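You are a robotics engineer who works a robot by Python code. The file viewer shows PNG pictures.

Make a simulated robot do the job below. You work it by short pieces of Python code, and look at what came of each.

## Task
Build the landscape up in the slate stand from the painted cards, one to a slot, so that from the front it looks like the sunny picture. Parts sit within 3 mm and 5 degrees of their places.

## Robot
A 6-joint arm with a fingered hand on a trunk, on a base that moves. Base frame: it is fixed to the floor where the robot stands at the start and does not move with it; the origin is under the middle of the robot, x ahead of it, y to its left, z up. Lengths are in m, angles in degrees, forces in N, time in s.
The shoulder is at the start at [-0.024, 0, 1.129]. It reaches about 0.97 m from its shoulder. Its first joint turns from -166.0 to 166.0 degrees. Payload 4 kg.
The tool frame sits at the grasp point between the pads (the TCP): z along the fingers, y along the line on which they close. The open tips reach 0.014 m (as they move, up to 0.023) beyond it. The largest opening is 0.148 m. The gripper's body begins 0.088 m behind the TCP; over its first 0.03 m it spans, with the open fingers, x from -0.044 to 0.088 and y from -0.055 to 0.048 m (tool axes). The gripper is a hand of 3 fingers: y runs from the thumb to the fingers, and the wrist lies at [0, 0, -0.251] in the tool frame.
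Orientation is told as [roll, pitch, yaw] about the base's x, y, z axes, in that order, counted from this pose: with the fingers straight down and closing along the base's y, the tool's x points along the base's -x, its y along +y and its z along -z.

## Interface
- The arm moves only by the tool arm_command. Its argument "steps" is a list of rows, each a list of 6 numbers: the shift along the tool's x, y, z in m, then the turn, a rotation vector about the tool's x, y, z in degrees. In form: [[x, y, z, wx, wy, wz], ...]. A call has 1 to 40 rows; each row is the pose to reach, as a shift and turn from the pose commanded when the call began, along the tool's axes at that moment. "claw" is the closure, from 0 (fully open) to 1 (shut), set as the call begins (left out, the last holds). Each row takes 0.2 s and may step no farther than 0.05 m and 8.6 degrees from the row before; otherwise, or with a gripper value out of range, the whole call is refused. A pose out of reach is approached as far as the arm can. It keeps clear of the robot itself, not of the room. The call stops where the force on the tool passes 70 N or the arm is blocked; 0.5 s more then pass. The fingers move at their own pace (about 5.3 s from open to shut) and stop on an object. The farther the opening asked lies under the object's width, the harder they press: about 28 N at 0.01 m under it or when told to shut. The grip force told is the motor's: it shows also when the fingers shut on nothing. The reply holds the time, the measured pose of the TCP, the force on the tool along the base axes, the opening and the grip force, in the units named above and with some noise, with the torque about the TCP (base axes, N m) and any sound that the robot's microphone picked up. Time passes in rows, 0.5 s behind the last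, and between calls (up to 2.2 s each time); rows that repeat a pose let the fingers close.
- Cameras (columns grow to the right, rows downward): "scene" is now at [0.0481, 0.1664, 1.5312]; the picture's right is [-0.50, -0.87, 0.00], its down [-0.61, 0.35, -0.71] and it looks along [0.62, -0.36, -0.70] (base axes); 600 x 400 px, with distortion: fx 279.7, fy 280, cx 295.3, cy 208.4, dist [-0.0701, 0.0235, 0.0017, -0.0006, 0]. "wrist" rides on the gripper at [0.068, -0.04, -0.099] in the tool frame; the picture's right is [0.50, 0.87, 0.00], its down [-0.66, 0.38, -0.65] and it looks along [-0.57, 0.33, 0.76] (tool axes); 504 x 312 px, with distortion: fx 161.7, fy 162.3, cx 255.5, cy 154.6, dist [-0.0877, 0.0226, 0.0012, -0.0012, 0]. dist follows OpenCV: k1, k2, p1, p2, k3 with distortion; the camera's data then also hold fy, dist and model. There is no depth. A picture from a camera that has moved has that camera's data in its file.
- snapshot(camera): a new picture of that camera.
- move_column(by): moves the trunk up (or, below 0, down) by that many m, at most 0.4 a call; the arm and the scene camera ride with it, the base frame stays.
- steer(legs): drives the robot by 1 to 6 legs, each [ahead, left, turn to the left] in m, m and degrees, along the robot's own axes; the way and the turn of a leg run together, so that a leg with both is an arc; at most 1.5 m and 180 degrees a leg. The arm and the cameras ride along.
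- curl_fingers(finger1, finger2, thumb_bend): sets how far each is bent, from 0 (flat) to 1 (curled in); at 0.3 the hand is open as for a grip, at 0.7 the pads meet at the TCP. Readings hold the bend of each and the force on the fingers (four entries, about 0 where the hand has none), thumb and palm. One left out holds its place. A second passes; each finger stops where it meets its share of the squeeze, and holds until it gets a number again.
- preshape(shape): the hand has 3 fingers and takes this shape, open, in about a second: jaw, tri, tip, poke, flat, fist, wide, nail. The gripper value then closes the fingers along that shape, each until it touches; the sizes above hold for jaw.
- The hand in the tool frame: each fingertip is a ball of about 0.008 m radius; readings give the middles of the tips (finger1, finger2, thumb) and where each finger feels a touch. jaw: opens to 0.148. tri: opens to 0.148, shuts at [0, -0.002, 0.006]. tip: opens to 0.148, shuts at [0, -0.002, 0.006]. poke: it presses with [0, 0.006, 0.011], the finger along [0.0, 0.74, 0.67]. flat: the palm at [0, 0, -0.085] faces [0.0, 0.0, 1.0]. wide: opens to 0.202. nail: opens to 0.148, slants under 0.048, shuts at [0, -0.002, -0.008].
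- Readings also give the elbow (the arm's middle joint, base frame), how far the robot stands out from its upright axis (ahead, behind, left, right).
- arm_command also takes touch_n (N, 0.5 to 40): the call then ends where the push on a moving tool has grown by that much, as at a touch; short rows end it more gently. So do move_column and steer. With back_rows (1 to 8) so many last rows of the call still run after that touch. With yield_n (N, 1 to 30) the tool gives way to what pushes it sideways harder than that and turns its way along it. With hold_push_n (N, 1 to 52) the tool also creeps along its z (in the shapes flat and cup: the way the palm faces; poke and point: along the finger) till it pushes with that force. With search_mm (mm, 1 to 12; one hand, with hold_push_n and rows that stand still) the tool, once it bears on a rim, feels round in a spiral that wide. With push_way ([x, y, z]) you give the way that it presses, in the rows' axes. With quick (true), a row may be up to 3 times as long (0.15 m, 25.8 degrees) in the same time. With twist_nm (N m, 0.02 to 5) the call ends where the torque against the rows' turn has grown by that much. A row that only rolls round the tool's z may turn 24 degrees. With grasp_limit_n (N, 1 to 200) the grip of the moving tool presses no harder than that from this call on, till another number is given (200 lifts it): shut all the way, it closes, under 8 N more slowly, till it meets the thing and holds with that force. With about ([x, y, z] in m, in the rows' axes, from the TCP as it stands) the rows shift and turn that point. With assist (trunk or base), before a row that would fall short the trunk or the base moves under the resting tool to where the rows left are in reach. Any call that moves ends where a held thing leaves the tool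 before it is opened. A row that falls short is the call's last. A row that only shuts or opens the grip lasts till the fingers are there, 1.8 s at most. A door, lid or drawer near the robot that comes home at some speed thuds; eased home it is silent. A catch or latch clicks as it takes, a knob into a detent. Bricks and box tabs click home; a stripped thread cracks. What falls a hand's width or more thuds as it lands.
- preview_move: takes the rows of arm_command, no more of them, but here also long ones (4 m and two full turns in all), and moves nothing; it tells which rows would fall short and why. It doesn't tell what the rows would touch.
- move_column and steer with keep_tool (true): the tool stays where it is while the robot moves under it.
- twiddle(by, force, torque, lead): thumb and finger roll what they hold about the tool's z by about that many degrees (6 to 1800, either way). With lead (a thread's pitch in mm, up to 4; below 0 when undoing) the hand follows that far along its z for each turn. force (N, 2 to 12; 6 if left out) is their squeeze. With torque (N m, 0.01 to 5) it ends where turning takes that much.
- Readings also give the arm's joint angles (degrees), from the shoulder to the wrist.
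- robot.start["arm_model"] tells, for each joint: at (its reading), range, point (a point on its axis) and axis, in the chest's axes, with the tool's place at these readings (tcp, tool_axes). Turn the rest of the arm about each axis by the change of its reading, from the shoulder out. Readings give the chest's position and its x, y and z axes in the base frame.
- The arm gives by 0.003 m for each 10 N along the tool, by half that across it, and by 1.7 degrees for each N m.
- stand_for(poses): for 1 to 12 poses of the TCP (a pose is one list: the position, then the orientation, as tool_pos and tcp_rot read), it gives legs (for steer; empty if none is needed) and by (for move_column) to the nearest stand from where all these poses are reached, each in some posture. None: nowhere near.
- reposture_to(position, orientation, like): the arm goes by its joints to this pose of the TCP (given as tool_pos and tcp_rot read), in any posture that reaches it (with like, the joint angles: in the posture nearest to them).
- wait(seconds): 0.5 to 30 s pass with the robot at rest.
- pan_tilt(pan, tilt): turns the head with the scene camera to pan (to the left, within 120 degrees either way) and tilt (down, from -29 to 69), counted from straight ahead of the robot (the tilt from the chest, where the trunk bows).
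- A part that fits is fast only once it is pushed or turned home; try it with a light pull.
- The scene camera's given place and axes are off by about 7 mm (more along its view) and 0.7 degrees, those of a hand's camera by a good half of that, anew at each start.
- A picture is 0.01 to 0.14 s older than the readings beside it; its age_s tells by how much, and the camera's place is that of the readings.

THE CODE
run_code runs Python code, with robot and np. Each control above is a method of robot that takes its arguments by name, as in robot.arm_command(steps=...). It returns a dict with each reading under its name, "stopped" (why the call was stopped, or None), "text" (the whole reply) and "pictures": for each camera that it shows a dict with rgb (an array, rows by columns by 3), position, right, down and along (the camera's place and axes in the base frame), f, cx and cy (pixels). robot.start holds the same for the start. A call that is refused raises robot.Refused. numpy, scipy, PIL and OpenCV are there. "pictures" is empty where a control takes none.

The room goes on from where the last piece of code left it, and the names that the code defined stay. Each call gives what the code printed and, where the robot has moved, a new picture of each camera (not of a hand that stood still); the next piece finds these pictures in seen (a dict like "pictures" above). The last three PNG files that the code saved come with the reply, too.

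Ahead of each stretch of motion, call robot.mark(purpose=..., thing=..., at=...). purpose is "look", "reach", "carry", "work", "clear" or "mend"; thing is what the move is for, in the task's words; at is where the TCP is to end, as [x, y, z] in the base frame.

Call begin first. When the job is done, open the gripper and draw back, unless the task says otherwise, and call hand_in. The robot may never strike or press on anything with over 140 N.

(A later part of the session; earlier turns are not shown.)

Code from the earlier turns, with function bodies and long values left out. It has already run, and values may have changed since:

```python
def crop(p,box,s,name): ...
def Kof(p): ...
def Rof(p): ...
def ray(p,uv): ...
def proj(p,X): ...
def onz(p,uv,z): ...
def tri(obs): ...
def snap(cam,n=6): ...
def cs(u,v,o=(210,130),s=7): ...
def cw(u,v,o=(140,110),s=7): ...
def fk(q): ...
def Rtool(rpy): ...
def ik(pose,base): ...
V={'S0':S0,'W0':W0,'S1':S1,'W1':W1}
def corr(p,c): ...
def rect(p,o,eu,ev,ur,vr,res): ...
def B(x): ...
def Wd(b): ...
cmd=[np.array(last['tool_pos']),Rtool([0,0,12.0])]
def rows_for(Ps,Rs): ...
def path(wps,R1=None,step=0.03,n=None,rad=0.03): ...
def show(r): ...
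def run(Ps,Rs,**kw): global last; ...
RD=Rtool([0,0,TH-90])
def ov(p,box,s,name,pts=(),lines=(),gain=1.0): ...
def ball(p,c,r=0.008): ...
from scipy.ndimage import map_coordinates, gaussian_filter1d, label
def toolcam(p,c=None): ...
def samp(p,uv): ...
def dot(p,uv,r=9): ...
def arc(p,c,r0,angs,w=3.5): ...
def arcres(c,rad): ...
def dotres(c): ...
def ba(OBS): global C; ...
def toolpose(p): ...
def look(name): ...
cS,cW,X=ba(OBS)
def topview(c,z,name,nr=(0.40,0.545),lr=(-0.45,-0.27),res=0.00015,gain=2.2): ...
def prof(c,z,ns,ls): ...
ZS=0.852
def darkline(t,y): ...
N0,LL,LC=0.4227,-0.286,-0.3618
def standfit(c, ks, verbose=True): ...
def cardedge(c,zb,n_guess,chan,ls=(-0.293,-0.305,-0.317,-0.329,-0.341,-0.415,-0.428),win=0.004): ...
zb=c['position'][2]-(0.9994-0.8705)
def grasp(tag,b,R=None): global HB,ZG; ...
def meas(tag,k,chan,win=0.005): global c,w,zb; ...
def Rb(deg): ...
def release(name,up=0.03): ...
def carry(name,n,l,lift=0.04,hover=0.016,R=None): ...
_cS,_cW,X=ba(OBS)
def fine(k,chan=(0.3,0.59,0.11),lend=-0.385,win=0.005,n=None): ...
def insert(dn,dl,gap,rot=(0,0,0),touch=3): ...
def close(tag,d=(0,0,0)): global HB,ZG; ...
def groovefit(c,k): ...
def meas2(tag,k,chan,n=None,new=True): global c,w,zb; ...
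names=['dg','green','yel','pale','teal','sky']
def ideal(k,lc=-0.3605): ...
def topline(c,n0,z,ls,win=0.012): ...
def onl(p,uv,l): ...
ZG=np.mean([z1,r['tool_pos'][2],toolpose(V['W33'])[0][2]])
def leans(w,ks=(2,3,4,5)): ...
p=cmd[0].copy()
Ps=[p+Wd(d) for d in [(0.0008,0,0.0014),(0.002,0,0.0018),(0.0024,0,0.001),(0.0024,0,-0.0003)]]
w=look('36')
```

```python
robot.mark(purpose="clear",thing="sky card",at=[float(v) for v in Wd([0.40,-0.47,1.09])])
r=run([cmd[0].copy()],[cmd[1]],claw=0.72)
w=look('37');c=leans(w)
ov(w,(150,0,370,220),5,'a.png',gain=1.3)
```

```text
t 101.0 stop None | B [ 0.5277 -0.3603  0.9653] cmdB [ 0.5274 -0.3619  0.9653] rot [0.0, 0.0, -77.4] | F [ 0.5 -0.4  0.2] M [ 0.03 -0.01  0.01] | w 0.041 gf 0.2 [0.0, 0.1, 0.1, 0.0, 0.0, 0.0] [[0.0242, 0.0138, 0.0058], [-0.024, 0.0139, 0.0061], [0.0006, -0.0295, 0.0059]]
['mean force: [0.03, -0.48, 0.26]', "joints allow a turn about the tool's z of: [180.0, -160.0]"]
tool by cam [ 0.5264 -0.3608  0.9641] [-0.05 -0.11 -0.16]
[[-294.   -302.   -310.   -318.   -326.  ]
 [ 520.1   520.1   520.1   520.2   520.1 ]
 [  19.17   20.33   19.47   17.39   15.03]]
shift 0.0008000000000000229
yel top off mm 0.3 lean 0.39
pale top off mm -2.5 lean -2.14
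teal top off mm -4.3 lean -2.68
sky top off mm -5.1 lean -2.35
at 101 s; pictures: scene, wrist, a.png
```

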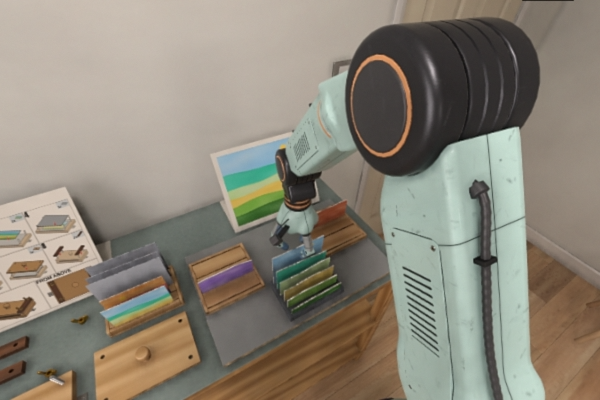

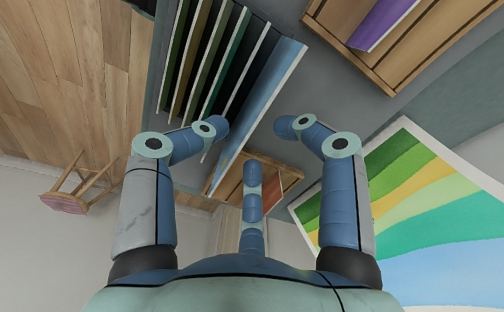

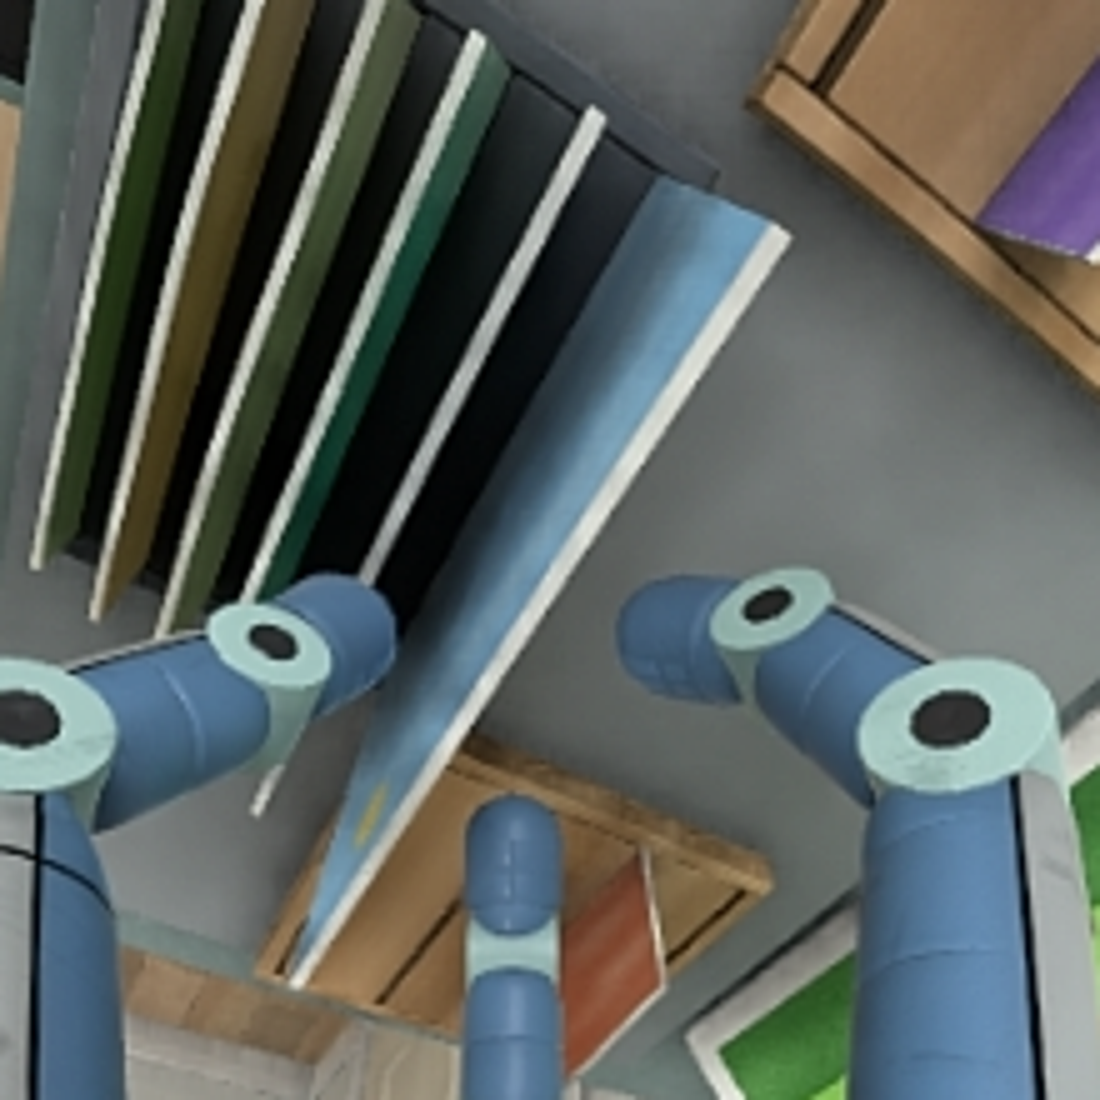

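```python
w=look('38');c=leans(w)
for k in (3,4,5):
    z=X[names[k]+' TL'][2]+0.004
    print(names[k],[topline(corr(V[v],cW),N0+0.02*k-0.004,z,[-0.293,-0.301],win=0.009) for v in ['W37','W38']],topline(corr(seen['wrist'],cW),N0+0.02*k-0.004,z,[-0.293,-0.301],win=0.009))
```

```text
tool by cam [ 0.5264 -0.3608  0.9641] [-0.05 -0.11 -0.16]
[[-294.   -302.   -310.   -318.   -326.  ]
 [ 520.1   520.1   520.1   520.2   520.1 ]
 [  19.35   20.38   19.6    17.52   14.94]]
shift 0.0008000000000000229
yel top off mm 0.3 lean 0.39
pale top off mm -2.5 lean -2.14
teal top off mm -4.3 lean -2.68
sky top off mm -5.1 lean -2.35
pale [array([479.4, 479.4]), array([479.4, 479.4])] [479.4 479.4]
teal [array([497.6, 497.6]), array([497.6, 497.6])] [497.6 497.6]
sky [array([516.8, 516.8]), array([516.8, 516.8])] [516.8 516.8]
at 101 s; pictures: none, as the robot has not moved
```

```python
ref=corr(V['S26'],cS)
def track(t,n0,z,l0,l1):
    cc=dict(ref);cc['rgb']=V[t]['rgb'];ns=n0+np.arange(-.009,.009,.00002);I=prof(cc,z,ns,np.linspace(l0,l1,80)).mean(1).min(1);I=gaussian_filter1d(I,40);return round(ns[I.argmax()]*1e3,2)
for nm,n0,z,ts in [('yel',0.463,0.897,['S26','S27b','S28','S30','S31','S32','S34','S35','S36','S38']),('pale',0.48,0.913,['S26','S27b','S28','S30','S31','S32','S34','S35','S36','S38']),('teal',0.498,0.937,['S32','S33','S34','S35','S36','S38'])]:
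    print(nm,[(t,float(track(t,n0,z,-0.293,-0.318))) for t in ts])
for v,n0,l0 in [('W32',0.6422,-0.13),('W33',0.6422,-0.13),('W26',0.592,-0.49),('W15',0.542,-0.50),('W19',0.542,-0.17)]:
    cc=corr(V[v],cW);ns=n0+np.arange(-.007,.007,.0001);print(v,'rack slot',np.round(darkline(ns,prof(cc,0.848,ns,np.linspace(l0-.012,l0+.012,60))[...,0].mean(1)),4))
cc=corr(V['W5'],cW);topview(cc,0.848,'a.png',nr=(0.52,0.57),lr=(-0.53,-0.45),res=0.00007,gain=1.4);
```

```text
yel [('S26', 462.94), ('S27b', 462.9), ('S28', 462.8), ('S30', 462.86), ('S31', 462.96), ('S32', 462.76), ('S34', 462.88), ('S35', 462.94), ('S36', 462.9), ('S38', 462.9)]
pale [('S26', 480.08), ('S27b', 480.08), ('S28', 479.64), ('S30', 479.44), ('S31', 479.44), ('S32', 479.56), ('S34', 479.5), ('S35', 479.5), ('S36', 479.56), ('S38', 479.54)]
teal [('S32', 499.5), ('S33', 499.44), ('S34', 499.16), ('S35', 499.18), ('S36', 499.2), ('S38', 499.14)]
W32 rack slot [  0.6421   0.0042 115.4798]
W33 rack slot [  0.6421   0.0042 116.2215]
W26 rack slot [ 0.593   0.0043 97.4729]
W15 rack slot [  0.5436   0.0043 119.4653]
W19 rack slot [ 0.5431  0.0044 92.4011]
at 101 s; pictures: a.png
```

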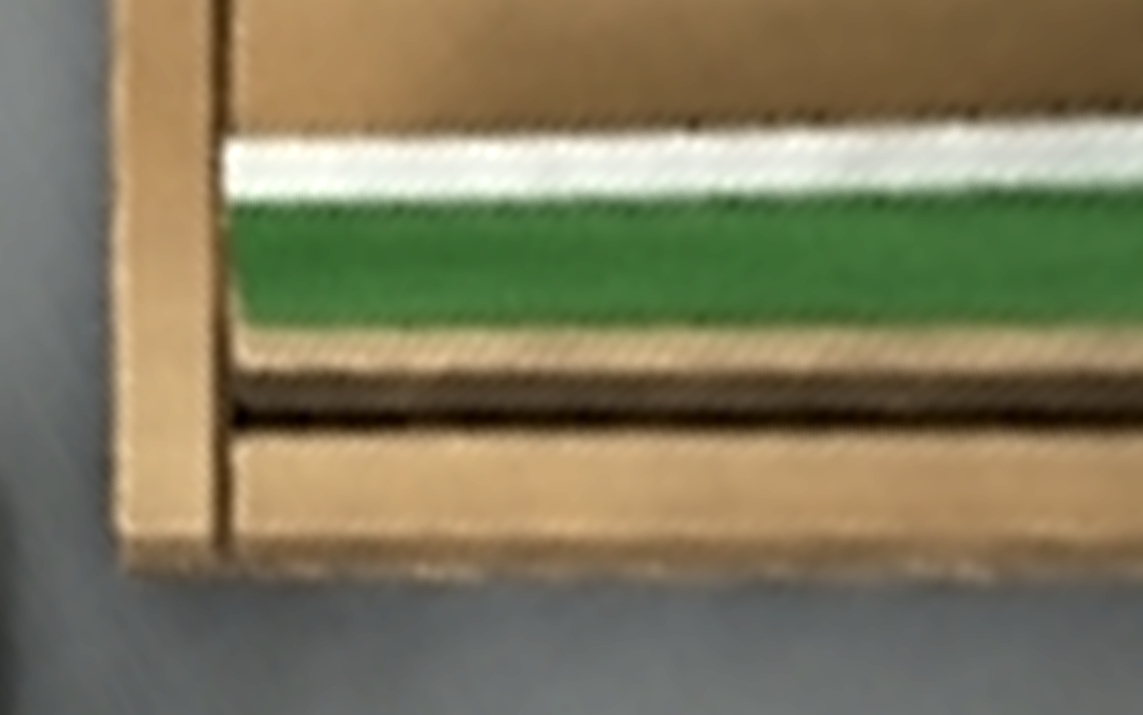

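```python
r=run(*path([cmd[0]+[0,0,0.07],Wd([0.40,-0.47,1.09])],RD,n=16,rad=0.035),claw=0.0)
w=look('39');s=corr(V['S39'],cS)
pts=[p for k in range(6) for p in ideal(k)[1:3]]
ov(s,(170,115,390,335),5,'a.png')
ov(s,(260,225,355,325),10,'b.png',pts=pts,gain=1.2)
ov(w,(220,0,400,150),7,'c.png',pts=pts,gain=1.3)
```

```text
t 104.5 stop None | B [ 0.4013 -0.4673  1.0897] cmdB [ 0.4  -0.47  1.09] rot [0.0, 0.1, -77.2] | F [ 0.3  0.4 -0.2] M [-0.01  0.    0.  ] | w 0.1475 gf 0.0 [0.0, 0.1, 0.0, 0.1, 0.0, 0.0] [[0.0717, 0.0411, 0.0062], [-0.0713, 0.0407, 0.0052], [0.0004, -0.0817, 0.0052]]
["joints allow a turn about the tool's z of: [200.0, -140.0]"]
tool by cam [ 0.3998 -0.47    1.09  ] [-0.08 -0.07 -0.16]
at 105 s; pictures: scene, wrist, a.png, b.png, c.png
```

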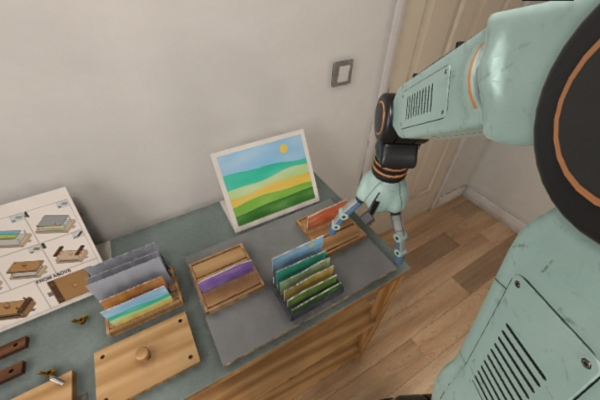

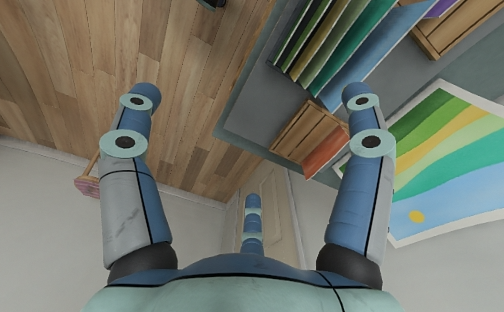

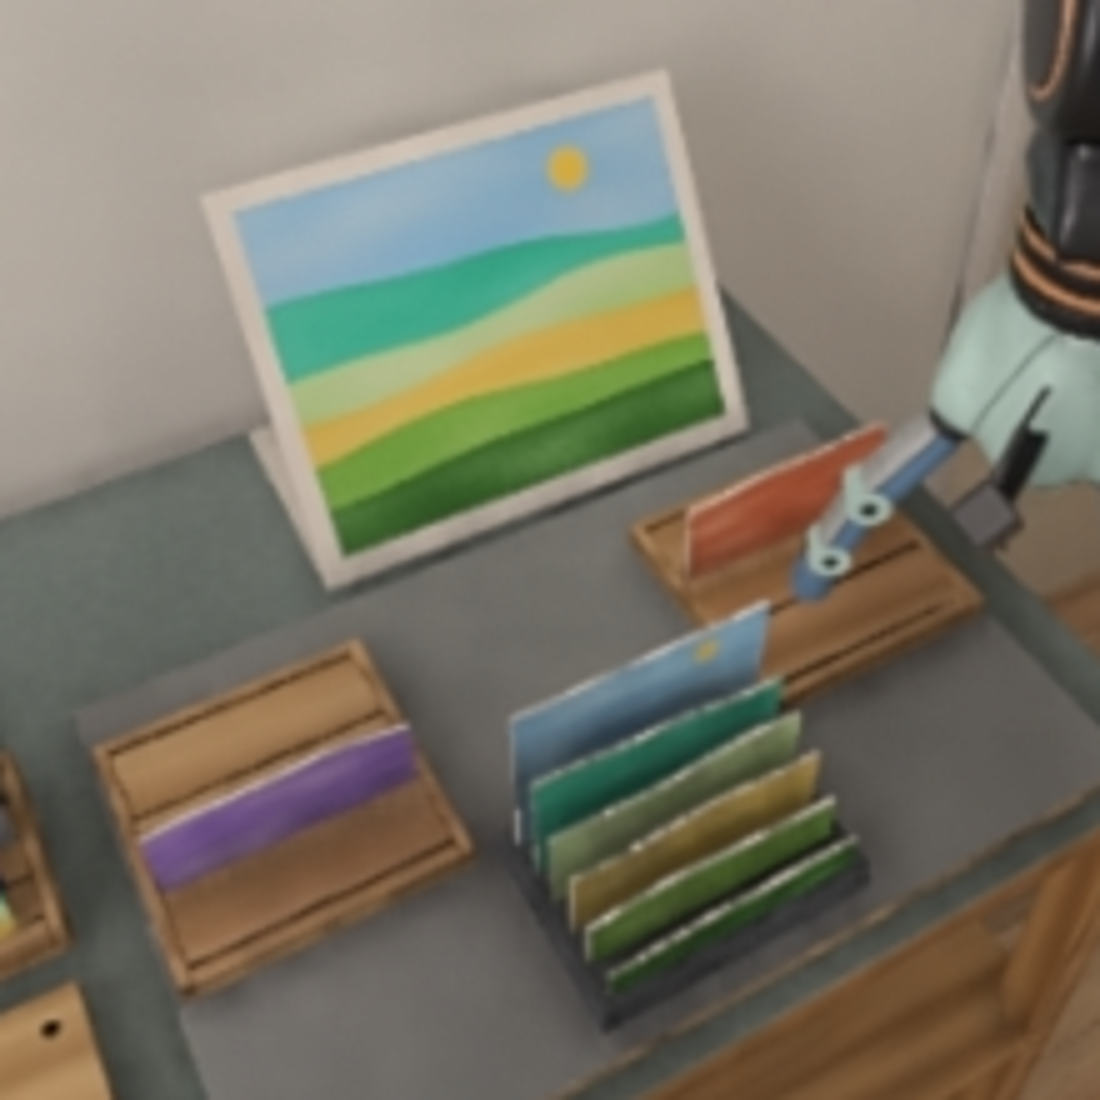

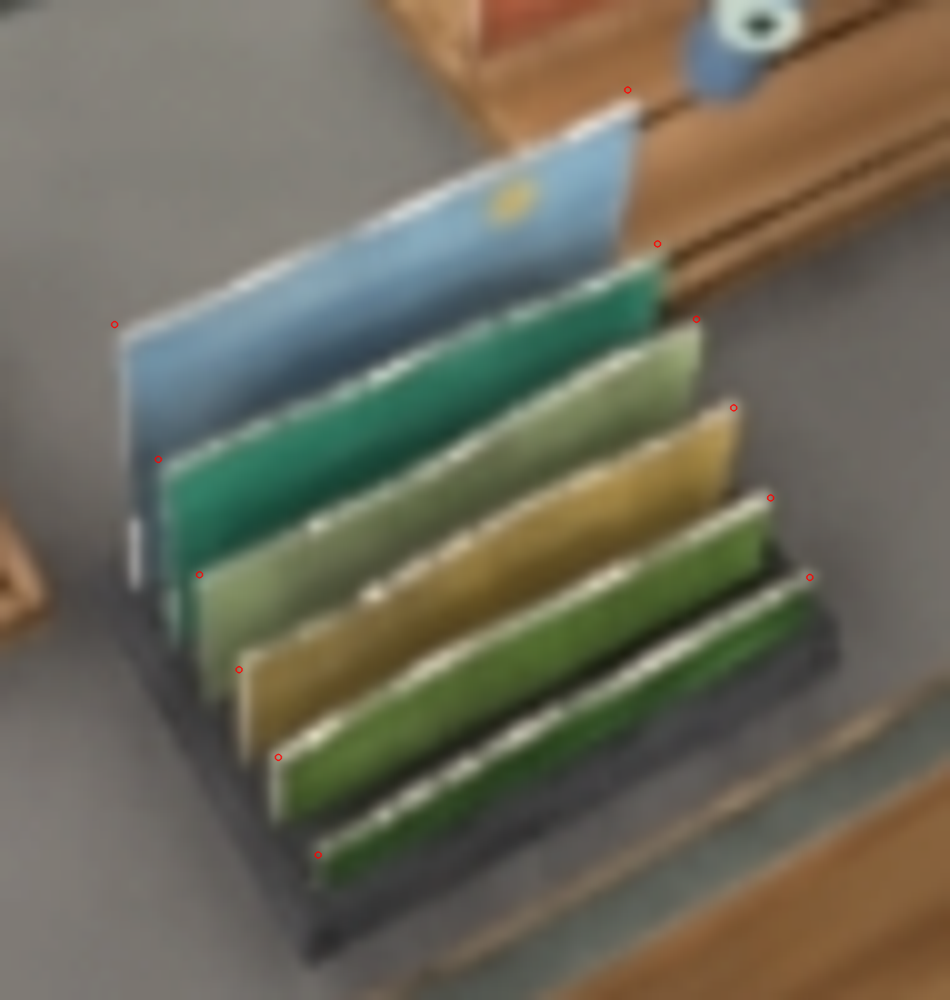

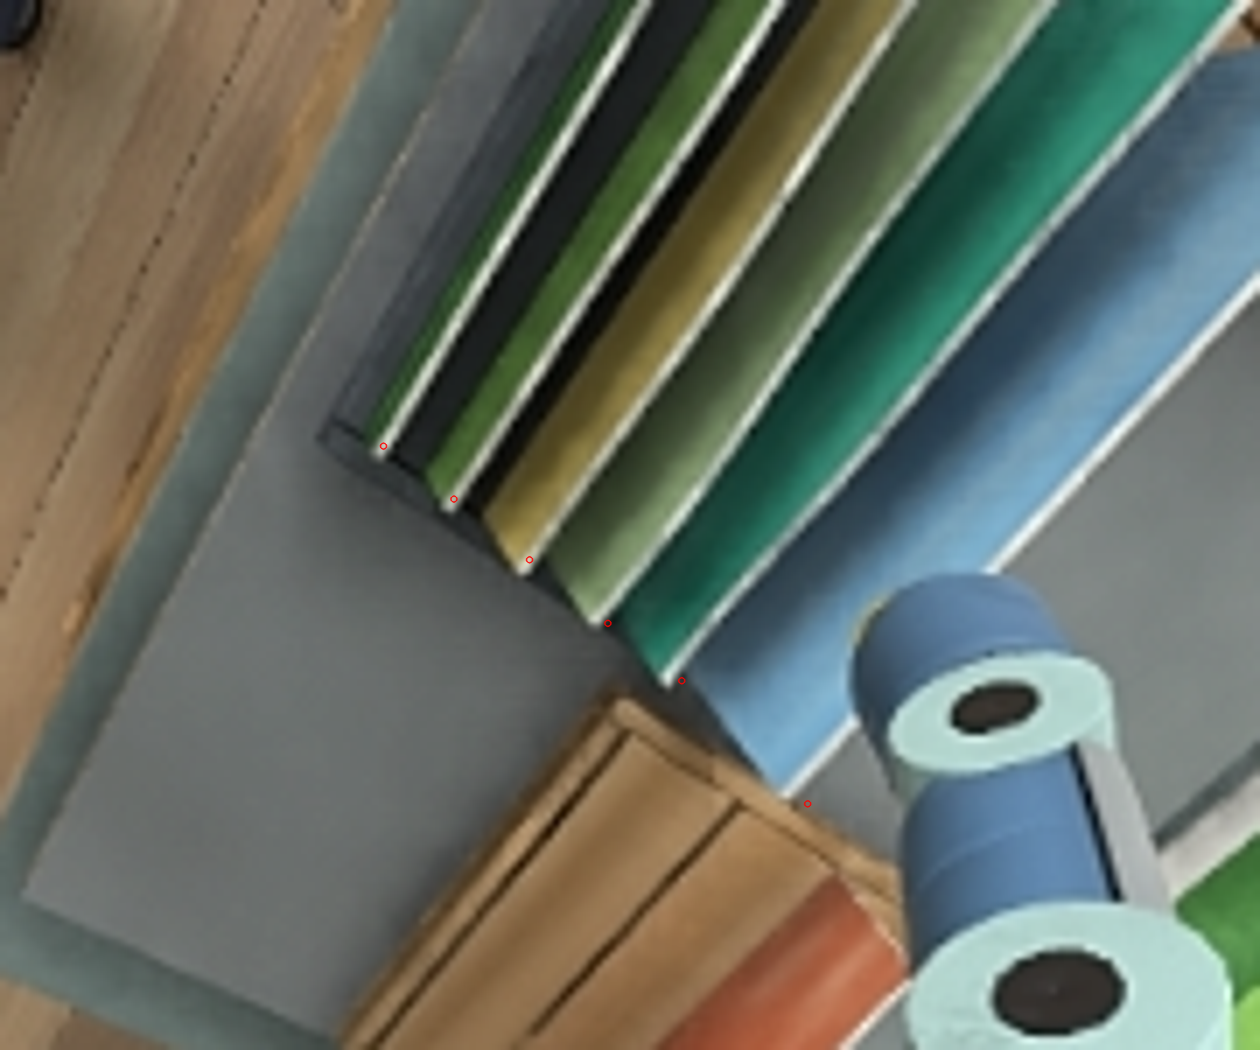

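Request:
hand_in()

```text
Handed in.
```

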